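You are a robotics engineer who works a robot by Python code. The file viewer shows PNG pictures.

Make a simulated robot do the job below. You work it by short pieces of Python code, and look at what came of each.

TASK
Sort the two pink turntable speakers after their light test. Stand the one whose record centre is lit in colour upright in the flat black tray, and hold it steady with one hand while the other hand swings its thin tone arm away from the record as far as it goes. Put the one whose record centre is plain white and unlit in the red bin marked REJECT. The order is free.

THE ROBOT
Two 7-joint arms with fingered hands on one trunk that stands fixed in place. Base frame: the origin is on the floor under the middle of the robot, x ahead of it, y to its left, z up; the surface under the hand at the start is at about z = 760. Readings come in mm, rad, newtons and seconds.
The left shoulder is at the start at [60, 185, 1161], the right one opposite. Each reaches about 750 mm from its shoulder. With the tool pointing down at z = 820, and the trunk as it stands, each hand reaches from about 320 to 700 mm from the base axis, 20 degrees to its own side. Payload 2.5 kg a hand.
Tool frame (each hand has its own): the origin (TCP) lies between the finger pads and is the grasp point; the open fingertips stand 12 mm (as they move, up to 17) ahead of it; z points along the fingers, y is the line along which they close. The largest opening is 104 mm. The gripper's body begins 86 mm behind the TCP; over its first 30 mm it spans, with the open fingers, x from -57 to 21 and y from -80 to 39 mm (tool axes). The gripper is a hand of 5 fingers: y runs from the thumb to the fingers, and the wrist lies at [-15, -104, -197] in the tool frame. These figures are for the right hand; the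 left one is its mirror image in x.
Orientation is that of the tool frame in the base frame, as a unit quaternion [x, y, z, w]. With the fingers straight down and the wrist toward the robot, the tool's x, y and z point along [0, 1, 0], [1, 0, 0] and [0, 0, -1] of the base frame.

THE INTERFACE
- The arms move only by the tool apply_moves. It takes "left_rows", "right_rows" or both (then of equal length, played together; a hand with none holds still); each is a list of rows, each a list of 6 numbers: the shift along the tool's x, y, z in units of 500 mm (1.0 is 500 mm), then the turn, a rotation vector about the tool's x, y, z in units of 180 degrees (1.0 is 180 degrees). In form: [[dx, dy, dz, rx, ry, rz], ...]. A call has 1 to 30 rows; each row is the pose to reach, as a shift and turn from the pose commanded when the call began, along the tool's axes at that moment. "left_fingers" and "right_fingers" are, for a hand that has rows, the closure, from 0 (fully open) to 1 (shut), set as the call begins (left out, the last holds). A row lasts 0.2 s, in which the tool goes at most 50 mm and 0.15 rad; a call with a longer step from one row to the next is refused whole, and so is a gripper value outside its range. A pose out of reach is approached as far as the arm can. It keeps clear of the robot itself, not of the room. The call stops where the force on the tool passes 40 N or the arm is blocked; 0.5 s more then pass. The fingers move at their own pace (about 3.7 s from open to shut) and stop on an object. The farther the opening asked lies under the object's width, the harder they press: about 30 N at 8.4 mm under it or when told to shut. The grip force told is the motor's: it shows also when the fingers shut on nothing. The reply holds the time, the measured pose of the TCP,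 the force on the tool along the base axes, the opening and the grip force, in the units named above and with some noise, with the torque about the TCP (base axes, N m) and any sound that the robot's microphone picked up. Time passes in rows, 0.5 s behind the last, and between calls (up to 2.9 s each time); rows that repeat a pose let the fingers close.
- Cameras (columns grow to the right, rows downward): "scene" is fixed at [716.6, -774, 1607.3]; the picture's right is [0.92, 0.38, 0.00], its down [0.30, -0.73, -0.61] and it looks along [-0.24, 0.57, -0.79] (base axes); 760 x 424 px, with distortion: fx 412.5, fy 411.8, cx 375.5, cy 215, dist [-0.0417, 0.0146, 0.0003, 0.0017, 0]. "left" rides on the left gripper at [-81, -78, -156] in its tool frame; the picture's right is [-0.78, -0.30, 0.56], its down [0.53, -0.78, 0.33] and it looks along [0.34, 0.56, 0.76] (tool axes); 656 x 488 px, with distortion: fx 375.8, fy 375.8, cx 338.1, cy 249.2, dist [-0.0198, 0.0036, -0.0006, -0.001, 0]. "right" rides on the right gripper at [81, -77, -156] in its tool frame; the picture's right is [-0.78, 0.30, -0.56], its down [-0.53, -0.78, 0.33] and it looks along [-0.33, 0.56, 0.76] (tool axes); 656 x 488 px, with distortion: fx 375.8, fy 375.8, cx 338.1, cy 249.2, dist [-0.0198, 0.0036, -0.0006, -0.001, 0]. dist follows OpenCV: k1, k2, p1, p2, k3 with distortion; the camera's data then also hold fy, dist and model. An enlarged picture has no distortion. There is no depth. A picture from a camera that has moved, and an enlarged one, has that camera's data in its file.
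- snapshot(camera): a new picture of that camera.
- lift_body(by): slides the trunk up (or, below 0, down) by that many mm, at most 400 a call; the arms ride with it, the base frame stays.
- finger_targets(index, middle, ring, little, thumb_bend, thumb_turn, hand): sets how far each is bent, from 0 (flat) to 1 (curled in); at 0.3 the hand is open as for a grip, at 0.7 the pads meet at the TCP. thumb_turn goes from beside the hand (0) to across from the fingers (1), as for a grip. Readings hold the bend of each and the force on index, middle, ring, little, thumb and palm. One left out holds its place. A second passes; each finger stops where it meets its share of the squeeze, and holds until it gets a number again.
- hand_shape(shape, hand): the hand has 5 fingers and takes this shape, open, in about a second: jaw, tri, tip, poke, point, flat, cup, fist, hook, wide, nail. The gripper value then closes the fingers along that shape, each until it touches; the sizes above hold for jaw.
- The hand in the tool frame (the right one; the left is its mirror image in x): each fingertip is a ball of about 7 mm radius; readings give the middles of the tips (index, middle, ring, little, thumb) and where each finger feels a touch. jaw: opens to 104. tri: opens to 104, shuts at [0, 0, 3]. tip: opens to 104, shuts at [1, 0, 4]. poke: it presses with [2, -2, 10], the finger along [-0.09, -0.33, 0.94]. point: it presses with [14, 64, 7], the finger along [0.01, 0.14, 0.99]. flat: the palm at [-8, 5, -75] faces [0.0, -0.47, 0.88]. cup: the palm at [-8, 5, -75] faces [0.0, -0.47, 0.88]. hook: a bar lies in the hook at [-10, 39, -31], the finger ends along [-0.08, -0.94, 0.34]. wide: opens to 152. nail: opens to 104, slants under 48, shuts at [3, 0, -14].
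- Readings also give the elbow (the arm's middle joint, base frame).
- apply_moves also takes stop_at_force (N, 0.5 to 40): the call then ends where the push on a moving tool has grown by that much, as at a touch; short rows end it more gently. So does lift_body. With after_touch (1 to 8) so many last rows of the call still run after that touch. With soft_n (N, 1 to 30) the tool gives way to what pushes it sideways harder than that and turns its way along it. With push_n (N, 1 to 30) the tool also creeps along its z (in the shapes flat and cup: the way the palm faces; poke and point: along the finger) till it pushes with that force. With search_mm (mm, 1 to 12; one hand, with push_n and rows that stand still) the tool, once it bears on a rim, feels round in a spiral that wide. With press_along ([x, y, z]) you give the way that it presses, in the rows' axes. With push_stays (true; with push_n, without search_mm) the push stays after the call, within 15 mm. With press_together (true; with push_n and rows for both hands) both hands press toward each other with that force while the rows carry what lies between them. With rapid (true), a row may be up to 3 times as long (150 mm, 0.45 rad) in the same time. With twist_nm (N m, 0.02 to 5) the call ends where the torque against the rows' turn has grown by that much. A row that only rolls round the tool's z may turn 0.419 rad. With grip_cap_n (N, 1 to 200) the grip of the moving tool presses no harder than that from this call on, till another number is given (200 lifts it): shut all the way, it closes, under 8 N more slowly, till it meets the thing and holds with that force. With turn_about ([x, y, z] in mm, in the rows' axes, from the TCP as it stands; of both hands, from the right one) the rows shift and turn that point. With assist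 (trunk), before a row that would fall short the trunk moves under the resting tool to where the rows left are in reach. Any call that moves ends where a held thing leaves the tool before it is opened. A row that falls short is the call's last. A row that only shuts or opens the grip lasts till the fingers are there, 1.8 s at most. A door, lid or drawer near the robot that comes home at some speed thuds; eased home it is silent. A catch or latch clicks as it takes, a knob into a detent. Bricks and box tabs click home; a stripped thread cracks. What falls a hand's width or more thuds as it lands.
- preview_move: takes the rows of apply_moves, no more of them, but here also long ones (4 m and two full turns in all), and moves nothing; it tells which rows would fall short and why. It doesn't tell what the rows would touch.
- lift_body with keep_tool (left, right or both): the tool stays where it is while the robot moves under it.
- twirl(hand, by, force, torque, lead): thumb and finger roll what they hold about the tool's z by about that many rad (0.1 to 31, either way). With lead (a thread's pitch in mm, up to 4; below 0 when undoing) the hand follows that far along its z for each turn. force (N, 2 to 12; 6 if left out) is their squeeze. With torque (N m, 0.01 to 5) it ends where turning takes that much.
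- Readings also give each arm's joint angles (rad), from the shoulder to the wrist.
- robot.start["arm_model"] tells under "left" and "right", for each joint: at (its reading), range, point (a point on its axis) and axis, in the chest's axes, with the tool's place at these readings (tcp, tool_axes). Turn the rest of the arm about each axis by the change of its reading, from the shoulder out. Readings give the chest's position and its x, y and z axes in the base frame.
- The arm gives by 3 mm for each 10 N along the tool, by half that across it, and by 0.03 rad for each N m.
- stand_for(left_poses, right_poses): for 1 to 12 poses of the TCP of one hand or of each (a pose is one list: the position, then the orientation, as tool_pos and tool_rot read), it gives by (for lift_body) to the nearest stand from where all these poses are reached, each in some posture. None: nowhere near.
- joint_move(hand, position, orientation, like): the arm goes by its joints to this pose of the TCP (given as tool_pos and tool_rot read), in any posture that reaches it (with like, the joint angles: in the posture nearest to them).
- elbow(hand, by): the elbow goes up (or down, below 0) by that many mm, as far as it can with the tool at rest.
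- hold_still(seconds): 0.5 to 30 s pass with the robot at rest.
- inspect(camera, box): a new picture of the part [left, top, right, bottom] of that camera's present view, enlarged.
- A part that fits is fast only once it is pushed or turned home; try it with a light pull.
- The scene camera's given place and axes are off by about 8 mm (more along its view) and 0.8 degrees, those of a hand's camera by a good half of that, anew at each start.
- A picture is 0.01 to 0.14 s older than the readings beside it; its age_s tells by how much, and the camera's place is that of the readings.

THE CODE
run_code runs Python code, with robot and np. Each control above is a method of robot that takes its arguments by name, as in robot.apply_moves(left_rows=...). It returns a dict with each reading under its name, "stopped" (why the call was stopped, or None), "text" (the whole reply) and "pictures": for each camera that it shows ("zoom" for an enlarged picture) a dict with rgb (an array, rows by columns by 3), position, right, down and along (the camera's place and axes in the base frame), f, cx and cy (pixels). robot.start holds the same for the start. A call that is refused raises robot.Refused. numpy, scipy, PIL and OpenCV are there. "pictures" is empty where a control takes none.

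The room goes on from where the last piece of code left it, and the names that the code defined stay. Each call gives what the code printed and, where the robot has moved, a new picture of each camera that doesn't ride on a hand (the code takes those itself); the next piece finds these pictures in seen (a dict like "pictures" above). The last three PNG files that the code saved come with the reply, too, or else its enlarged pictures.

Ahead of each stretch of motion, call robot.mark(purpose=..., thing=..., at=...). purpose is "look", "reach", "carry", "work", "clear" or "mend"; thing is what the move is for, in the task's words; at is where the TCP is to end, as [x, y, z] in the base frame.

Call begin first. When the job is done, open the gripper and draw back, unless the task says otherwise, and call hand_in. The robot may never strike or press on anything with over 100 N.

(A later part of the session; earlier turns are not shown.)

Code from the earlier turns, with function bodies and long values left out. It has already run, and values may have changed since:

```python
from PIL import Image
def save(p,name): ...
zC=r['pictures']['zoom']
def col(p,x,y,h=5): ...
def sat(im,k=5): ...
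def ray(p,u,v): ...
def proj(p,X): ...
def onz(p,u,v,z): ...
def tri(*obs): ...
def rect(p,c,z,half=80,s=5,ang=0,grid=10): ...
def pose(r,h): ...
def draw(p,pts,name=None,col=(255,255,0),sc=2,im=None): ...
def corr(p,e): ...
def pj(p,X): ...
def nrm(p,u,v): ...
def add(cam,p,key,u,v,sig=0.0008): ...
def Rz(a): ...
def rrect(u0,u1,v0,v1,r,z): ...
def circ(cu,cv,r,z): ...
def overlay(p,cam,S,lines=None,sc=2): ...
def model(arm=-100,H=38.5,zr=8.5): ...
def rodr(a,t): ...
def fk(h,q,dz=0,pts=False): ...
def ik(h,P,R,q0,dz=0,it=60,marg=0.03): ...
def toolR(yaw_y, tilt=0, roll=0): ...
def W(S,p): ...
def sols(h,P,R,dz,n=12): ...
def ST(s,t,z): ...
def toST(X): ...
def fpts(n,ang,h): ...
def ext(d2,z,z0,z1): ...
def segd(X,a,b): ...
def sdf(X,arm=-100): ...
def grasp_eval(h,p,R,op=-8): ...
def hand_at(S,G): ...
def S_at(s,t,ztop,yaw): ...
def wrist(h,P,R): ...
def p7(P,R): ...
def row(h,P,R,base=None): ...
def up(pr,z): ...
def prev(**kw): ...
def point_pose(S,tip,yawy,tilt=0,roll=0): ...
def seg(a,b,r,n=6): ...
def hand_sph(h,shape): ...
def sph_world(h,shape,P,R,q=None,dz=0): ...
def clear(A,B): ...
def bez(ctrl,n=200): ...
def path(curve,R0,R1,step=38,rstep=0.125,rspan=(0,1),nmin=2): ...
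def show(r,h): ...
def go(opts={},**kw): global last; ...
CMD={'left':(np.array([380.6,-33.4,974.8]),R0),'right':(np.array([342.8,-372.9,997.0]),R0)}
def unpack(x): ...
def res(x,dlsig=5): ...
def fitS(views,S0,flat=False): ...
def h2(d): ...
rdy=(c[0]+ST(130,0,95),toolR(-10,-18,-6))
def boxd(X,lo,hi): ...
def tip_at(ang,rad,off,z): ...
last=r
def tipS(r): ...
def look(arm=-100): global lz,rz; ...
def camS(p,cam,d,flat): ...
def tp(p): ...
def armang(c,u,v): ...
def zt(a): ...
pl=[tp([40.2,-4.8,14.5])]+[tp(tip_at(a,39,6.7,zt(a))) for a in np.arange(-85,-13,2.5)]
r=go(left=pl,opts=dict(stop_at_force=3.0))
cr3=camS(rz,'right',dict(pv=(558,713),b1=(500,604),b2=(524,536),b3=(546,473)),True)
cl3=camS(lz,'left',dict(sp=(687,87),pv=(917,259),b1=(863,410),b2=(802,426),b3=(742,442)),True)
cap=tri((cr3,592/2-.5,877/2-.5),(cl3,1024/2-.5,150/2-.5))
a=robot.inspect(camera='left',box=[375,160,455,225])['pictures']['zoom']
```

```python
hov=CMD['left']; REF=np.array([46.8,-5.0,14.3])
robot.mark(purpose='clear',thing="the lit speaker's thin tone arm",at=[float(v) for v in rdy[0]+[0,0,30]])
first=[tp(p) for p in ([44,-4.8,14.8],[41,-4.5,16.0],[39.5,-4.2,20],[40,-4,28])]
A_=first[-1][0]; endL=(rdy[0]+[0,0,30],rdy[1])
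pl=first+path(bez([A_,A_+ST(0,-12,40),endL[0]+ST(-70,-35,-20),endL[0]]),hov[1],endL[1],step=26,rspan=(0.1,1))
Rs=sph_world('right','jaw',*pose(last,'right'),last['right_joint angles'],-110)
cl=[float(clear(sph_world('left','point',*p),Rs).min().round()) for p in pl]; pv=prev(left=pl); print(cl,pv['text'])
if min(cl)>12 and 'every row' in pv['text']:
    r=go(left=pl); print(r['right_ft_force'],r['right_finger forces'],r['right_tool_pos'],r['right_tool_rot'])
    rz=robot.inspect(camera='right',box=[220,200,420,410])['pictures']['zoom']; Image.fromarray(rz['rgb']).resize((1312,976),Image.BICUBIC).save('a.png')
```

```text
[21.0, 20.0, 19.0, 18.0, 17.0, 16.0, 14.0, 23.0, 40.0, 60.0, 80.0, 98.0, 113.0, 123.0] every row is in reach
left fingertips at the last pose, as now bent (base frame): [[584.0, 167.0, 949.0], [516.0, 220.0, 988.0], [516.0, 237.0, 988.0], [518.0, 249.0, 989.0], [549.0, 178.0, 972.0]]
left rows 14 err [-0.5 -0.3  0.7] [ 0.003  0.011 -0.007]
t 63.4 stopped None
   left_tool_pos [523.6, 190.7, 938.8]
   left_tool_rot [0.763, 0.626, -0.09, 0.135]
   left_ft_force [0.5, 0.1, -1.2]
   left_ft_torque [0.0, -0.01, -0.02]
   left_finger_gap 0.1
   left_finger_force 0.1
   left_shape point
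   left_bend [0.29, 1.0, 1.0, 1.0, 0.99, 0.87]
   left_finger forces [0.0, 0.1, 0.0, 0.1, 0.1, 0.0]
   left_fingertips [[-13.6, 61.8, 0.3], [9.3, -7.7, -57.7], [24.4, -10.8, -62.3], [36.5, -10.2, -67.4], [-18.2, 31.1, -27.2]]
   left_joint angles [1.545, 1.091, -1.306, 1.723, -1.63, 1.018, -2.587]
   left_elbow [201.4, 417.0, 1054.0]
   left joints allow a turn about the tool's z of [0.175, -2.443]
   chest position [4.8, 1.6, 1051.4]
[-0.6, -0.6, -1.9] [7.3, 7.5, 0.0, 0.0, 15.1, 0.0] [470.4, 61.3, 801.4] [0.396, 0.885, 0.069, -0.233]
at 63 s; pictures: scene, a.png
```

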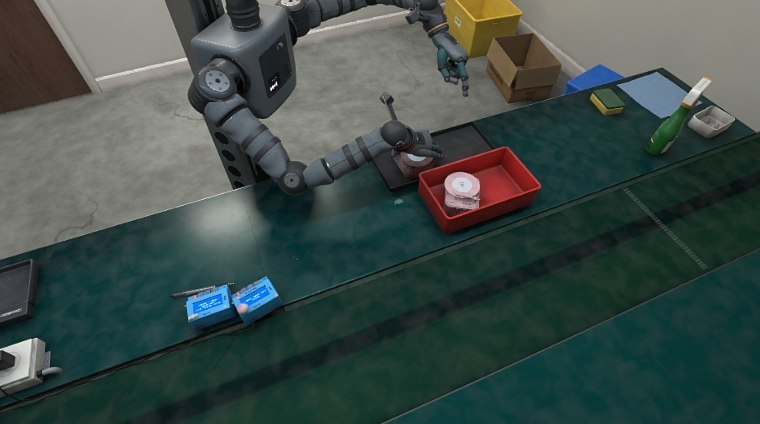

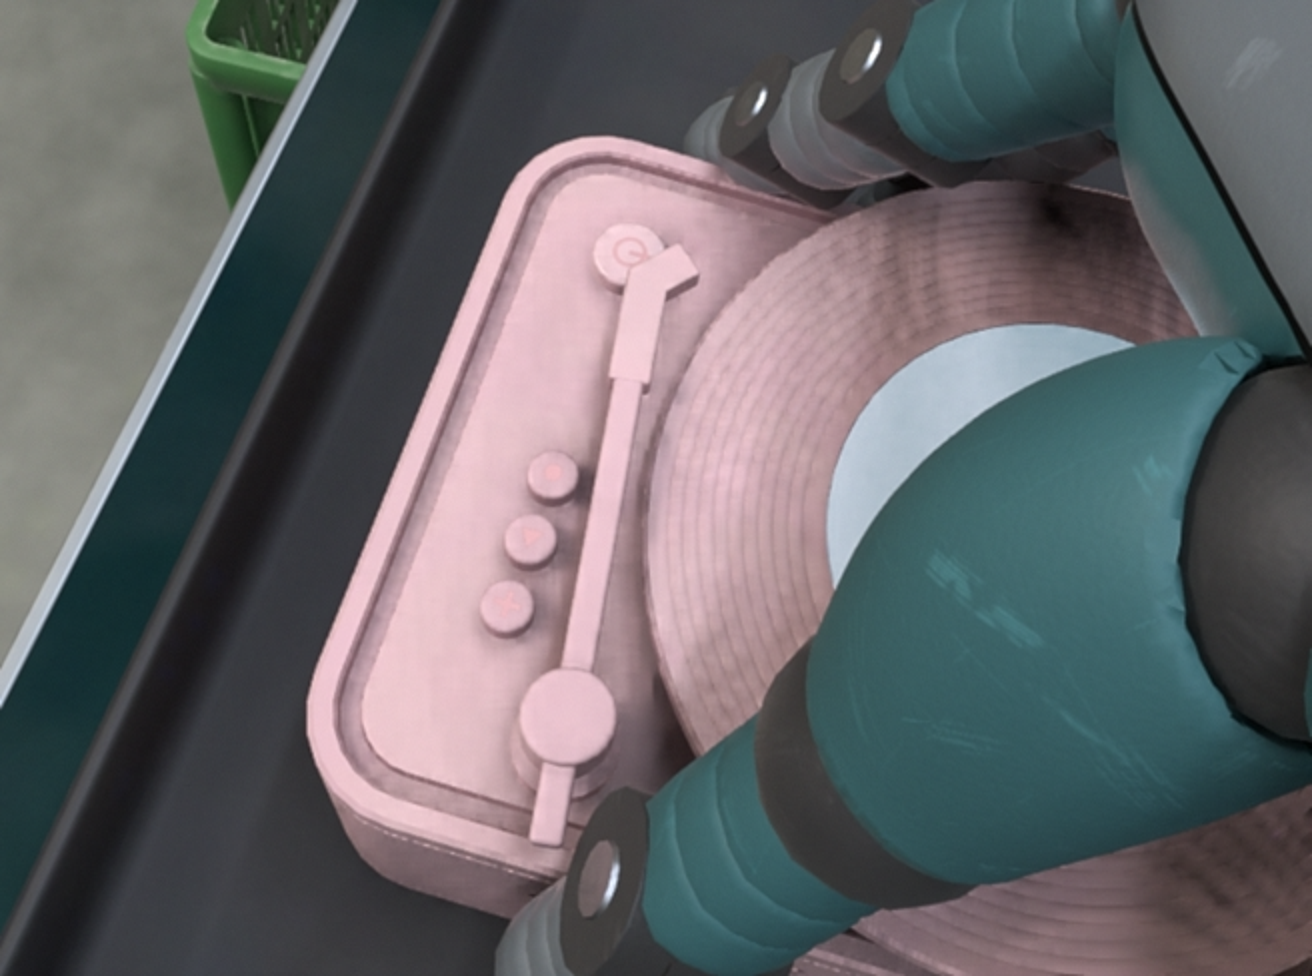

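```python
c4=camS(rz,'right',dict(pv=(567,715),pw=(629,251),b1=(507,606),b2=(531,538),b3=(553,474)),True); print(armang(c4,624,410),armang(c4,545,841))
P0,R0=pose(last,'right'); CMD['right']=(P0,R0)
endR=(P0+[-30,-190,150],Rz(-25)@R0)
robot.mark(purpose='clear',thing='the lit speaker in the black tray',at=[float(v) for v in endR[0]])
r=robot.finger_targets(index=0.22,middle=0.22,thumb_bend=0.23,hand='right'); show(r,'right'); last=r
rz=robot.inspect(camera='right',box=[220,200,420,410])['pictures']['zoom']; Image.fromarray(rz['rgb']).resize((1312,976),Image.BICUBIC).save('a.png')
pr=path(bez([P0,P0+ST(0,6,85),P0+ST(-5,10,135),endR[0]]),R0,endR[1],step=30,rspan=(0.3,1))
print(np.array([toST(p[0]) for p in pr]).round().T); print(prev(right=pr)['text'])
```

```text
right [503.057  39.763 804.546 135.606  -0.     -0.   ] 0.24
(array([49.4,  2. , 12.8]), np.float64(-82.2)) (array([43.6, 45.7, 12.8]), np.float64(96.9))
t 64.6 stopped None
   right_tool_pos [469.5, 61.9, 800.6]
   right_tool_rot [0.395, 0.886, 0.07, -0.232]
   right_ft_force [-0.4, -0.5, 0.2]
   right_mean force [-0.01, 0.03, -0.53]
   right_ft_torque [-0.01, 0.0, -0.02]
   right_finger_gap 118.7
   right_finger_force 0.1
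   right_shape fingers
   right_bend [0.23, 0.22, 0.13, 0.05, 0.25, 1.0]
   right_finger forces [0.0, 0.0, 0.0, 0.1, 0.1, 0.0]
   right_fingertips [[7.3, 68.5, -2.0], [-10.6, 72.8, 1.7], [-30.0, 81.8, -11.0], [-50.5, 73.7, -32.8], [-8.8, -63.5, -1.0]]
   right_joint angles [0.901, 0.232, -0.761, 1.401, 1.166, -1.316, 0.188]
   right_elbow [275.0, -231.8, 897.9]
   chest position [4.4, 1.6, 1051.4]
[[376. 375. 373. 367. 353. 333. 310. 288. 266. 247. 232. 220.]
 [290. 292. 295. 300. 311. 325. 341. 356. 371. 384. 395. 402.]
 [815. 834. 857. 882. 905. 922. 933. 940. 945. 948. 950. 951.]]
every row is in reach
right fingertips at the last pose, as now bent (base frame): [[504.0, -102.0, 951.0], [512.0, -116.0, 939.0], [527.0, -135.0, 940.0], [528.0, -164.0, 950.0], [383.0, -157.0, 951.0]]
at 65 s; pictures: scene, a.png
```

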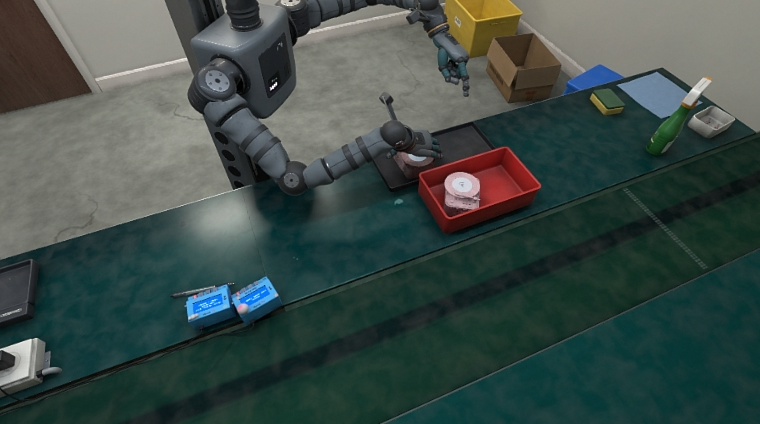

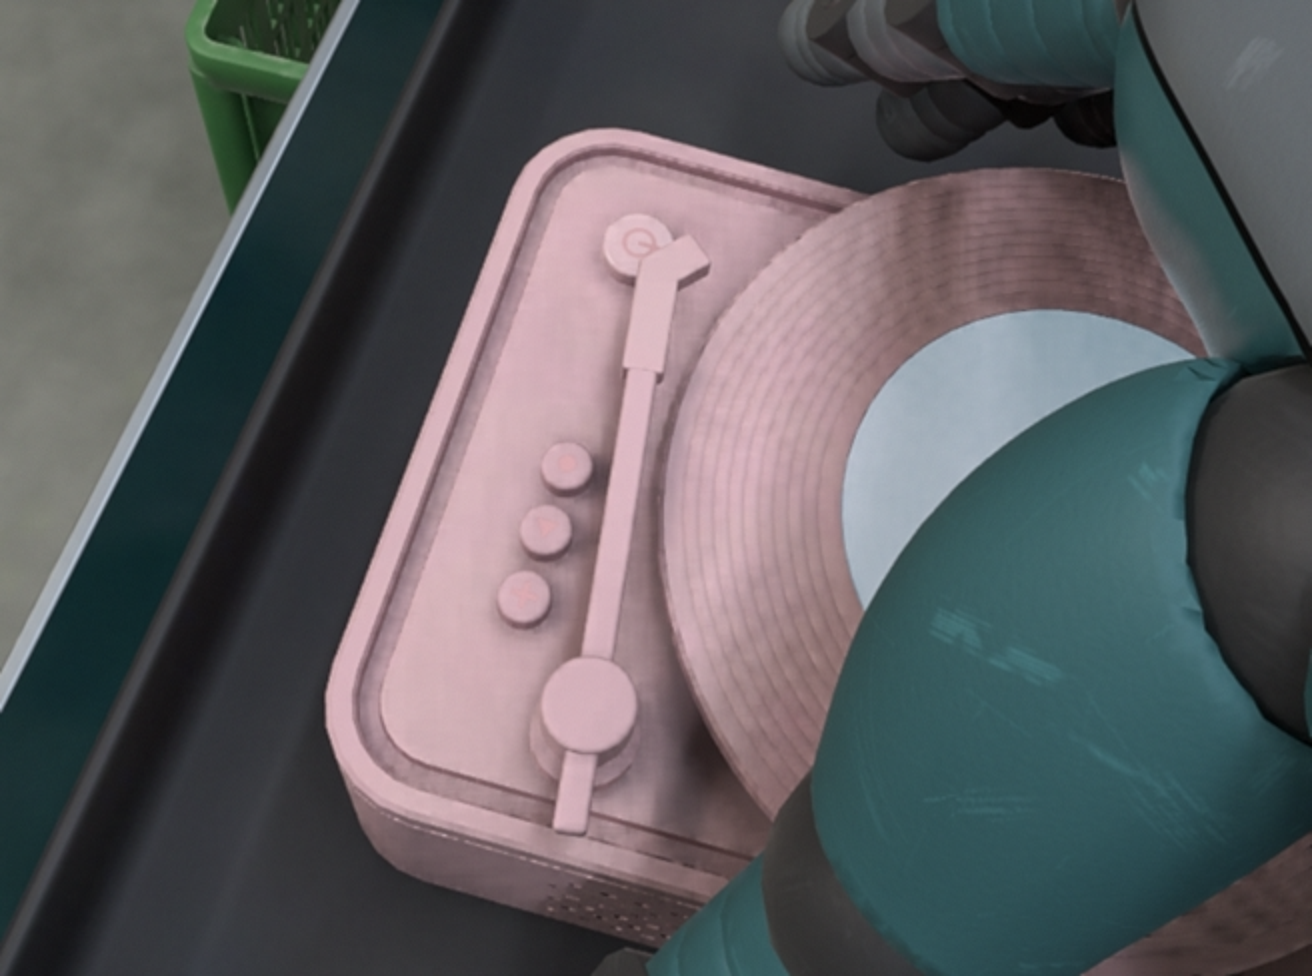

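```python
c5=camS(rz,'right',dict(pv=(589,704),pw=(639,241),b1=(524,597),b2=(546,529),b3=(567,466)),False); print(armang(c5,639,400),armang(c5,571,830))
r=go(right=pr); print(r['left_tool_pos'])
print([ln for ln in r['text'].split('\n') if not ln.startswith(('left_','right_'))])
zE=robot.inspect(camera='scene',box=[350,110,560,250])['pictures']['zoom']
Image.fromarray(np.vstack([zC['rgb'],zE['rgb']])).save('a.png')
zF=robot.inspect(camera='scene',box=[380,130,450,190])['pictures']['zoom']; Image.fromarray(zF['rgb']).resize((1520,844),Image.BICUBIC).save('b.png')
lF=robot.snapshot(camera='left')['pictures']['left']; save(lF,'c.png')
```

```text
right [504.001  40.724 806.053 136.691  -0.459  -1.584] 0.12
(array([49.1,  2. , 12.8]), np.float64(-82.7)) (array([43.4, 45.6, 12.8]), np.float64(98.3))
right rows 12 err [ 1.7 -1.1 -1.7] [0.008 0.003 0.001]
t 68.0 stopped None
   right_tool_pos [442.1, -129.8, 949.7]
   right_tool_rot [0.577, 0.778, 0.12, -0.216]
   right_ft_force [-0.2, 0.1, 0.4]
   right_ft_torque [-0.02, 0.02, 0.01]
   right_finger_gap 119.5
   right_finger_force 0.1
   right_shape fingers
   right_bend [0.23, 0.22, 0.13, 0.05, 0.21, 1.0]
   right_finger forces [0.0, 0.0, 0.1, 0.0, 0.0, 0.1]
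   right_fingertips [[6.6, 69.4, -1.1], [-10.6, 72.8, 1.7], [-30.0, 81.8, -11.0], [-50.5, 73.7, -32.8], [-9.2, -63.4, -1.5]]
   right_joint angles [0.923, 0.75, -0.344, 1.904, 1.374, -1.646, 0.646]
   right_elbow [234.9, -362.3, 941.2]
   right joints allow a turn about the tool's z of [2.618, -1.745]
   chest position [4.6, 1.3, 1051.9]
[523.4, 190.8, 938.4]
['time: 68.0', "right joints allow a turn about the tool's z of: [2.618, -1.745]", 'trunk travel left (down, up): [-606.0, 244.0]', 'chest position: [4.6, 1.3, 1051.9]', 'chest axes: [[1.0, 0.0, -0.0038], [0.0, 1.0, -0.0003], [0.0038, 0.0003, 1.0]]']
at 68 s; pictures: scene, a.png, b.png, c.png
```

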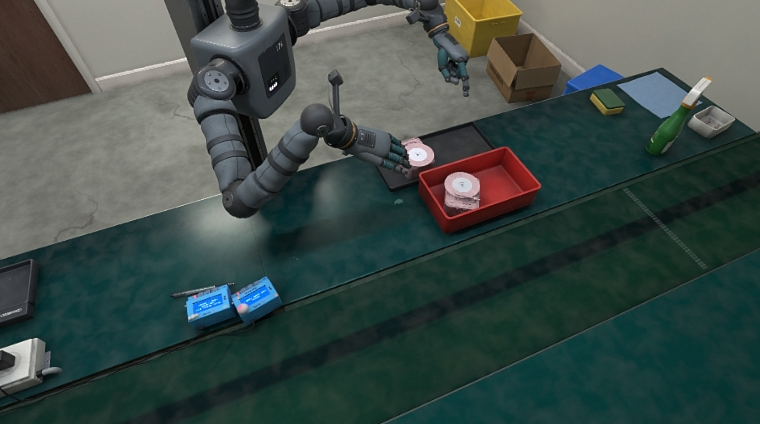

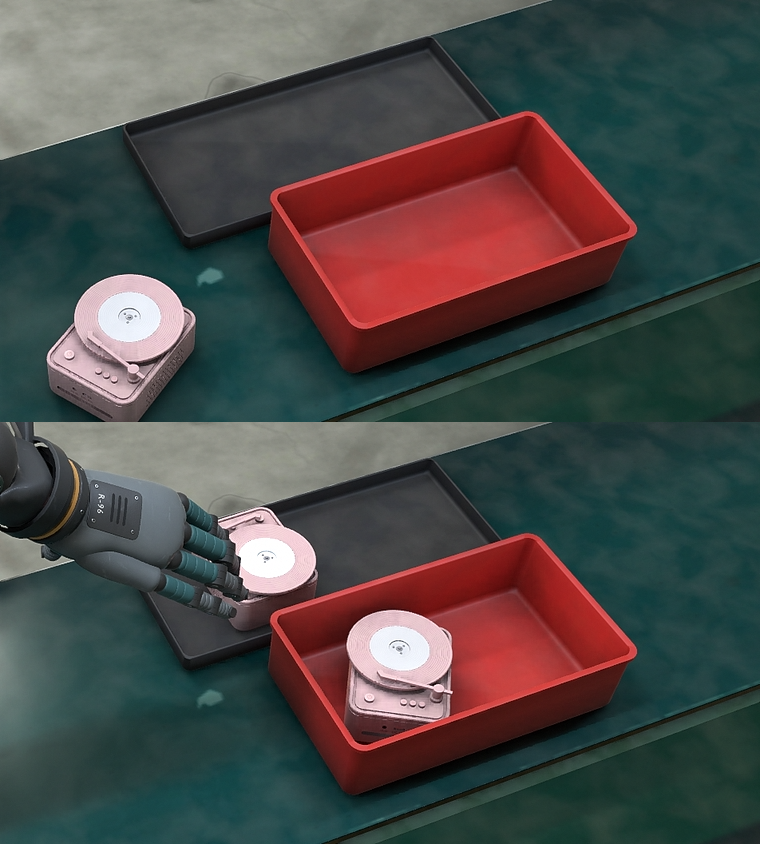

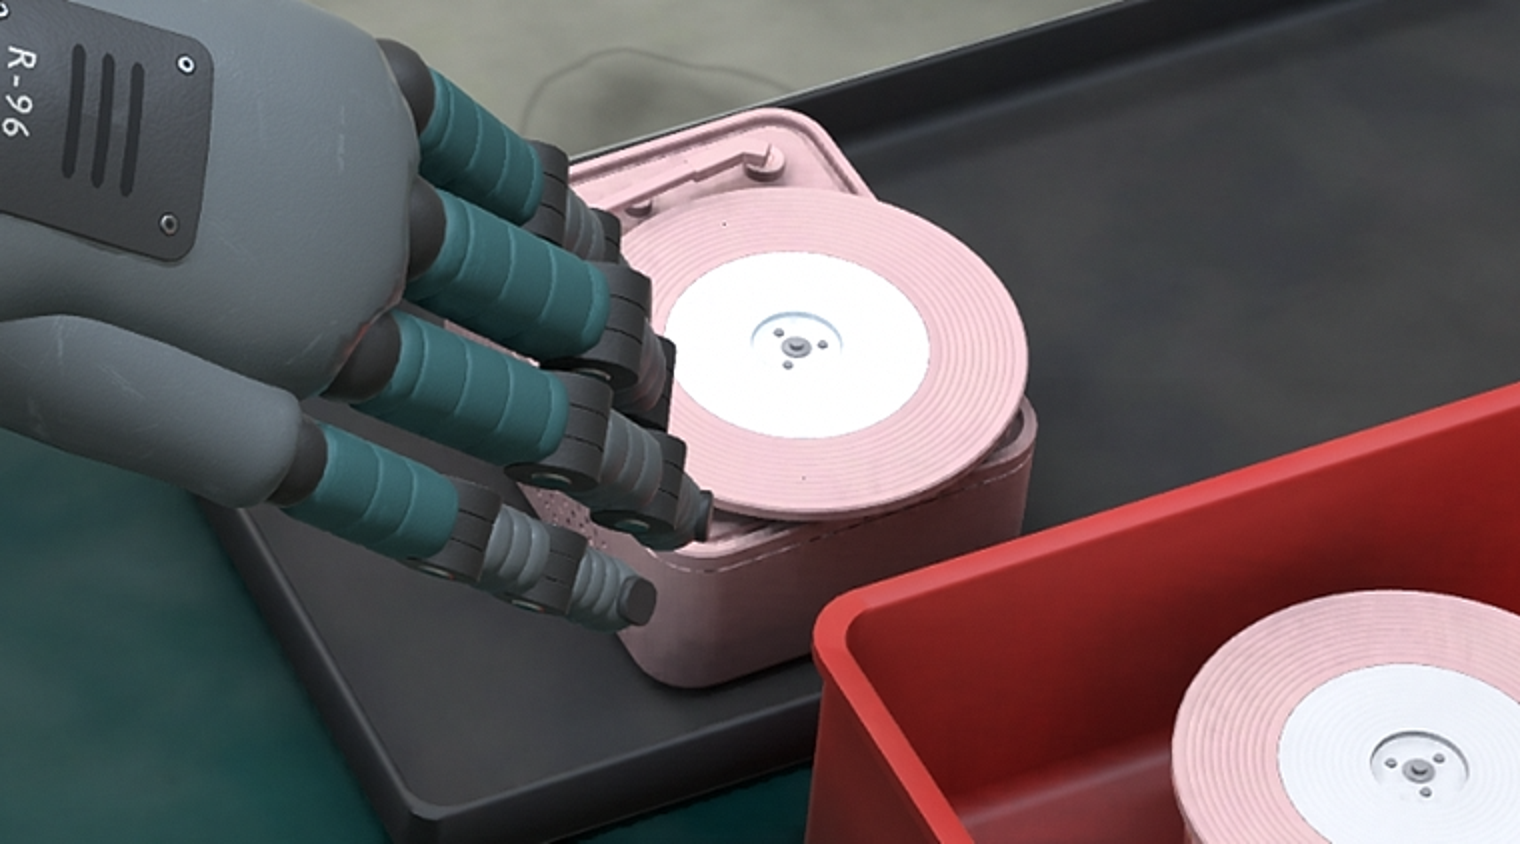

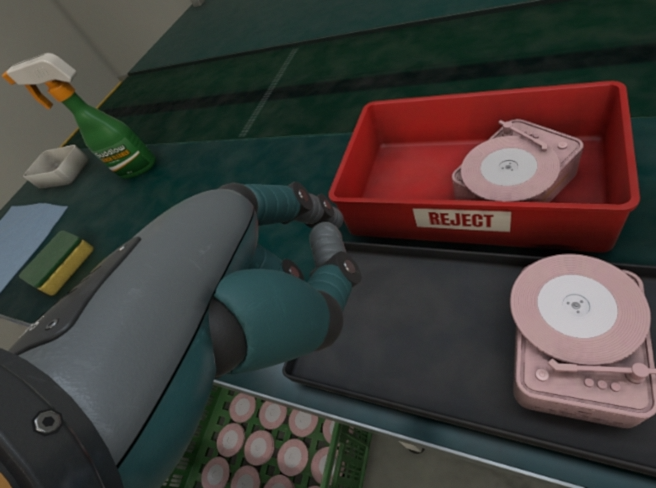

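```python
robot.mark(purpose='clear',thing='left hand opened, clear of the speakers',at=[float(v) for v in last['left_tool_pos']])
r=robot.hand_shape(shape='jaw',hand='left'); print(r['left_finger_gap'],r['left_finger forces'],r['stopped'])
lz=robot.inspect(camera='left',box=[500,280,656,430])['pictures']['zoom']
Image.fromarray(overlay(lz,'left',np.array([501.5,38.3,805.3,136.3]),model(-82)[2:])).save('a.png')
```

```text
96.1 [0.0, 0.0, 0.0, 0.1, 0.1, 0.0] None
at 69 s; pictures: scene, a.png
```

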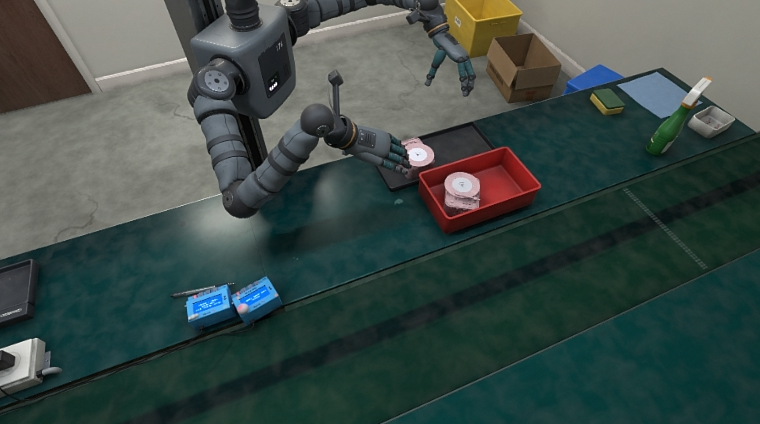

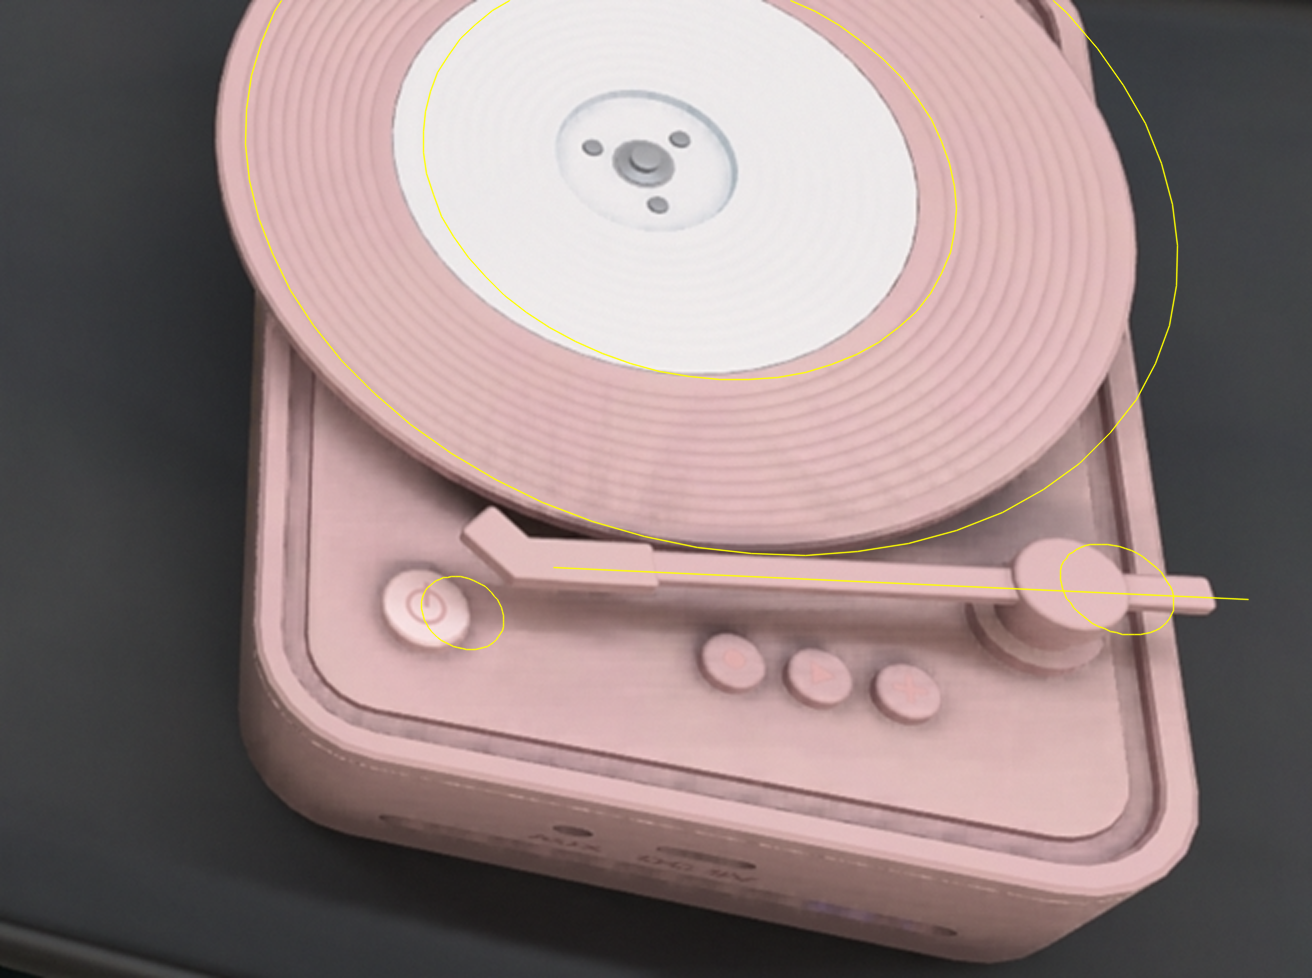

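Request:
hand_in()

```text
Handed in.
```

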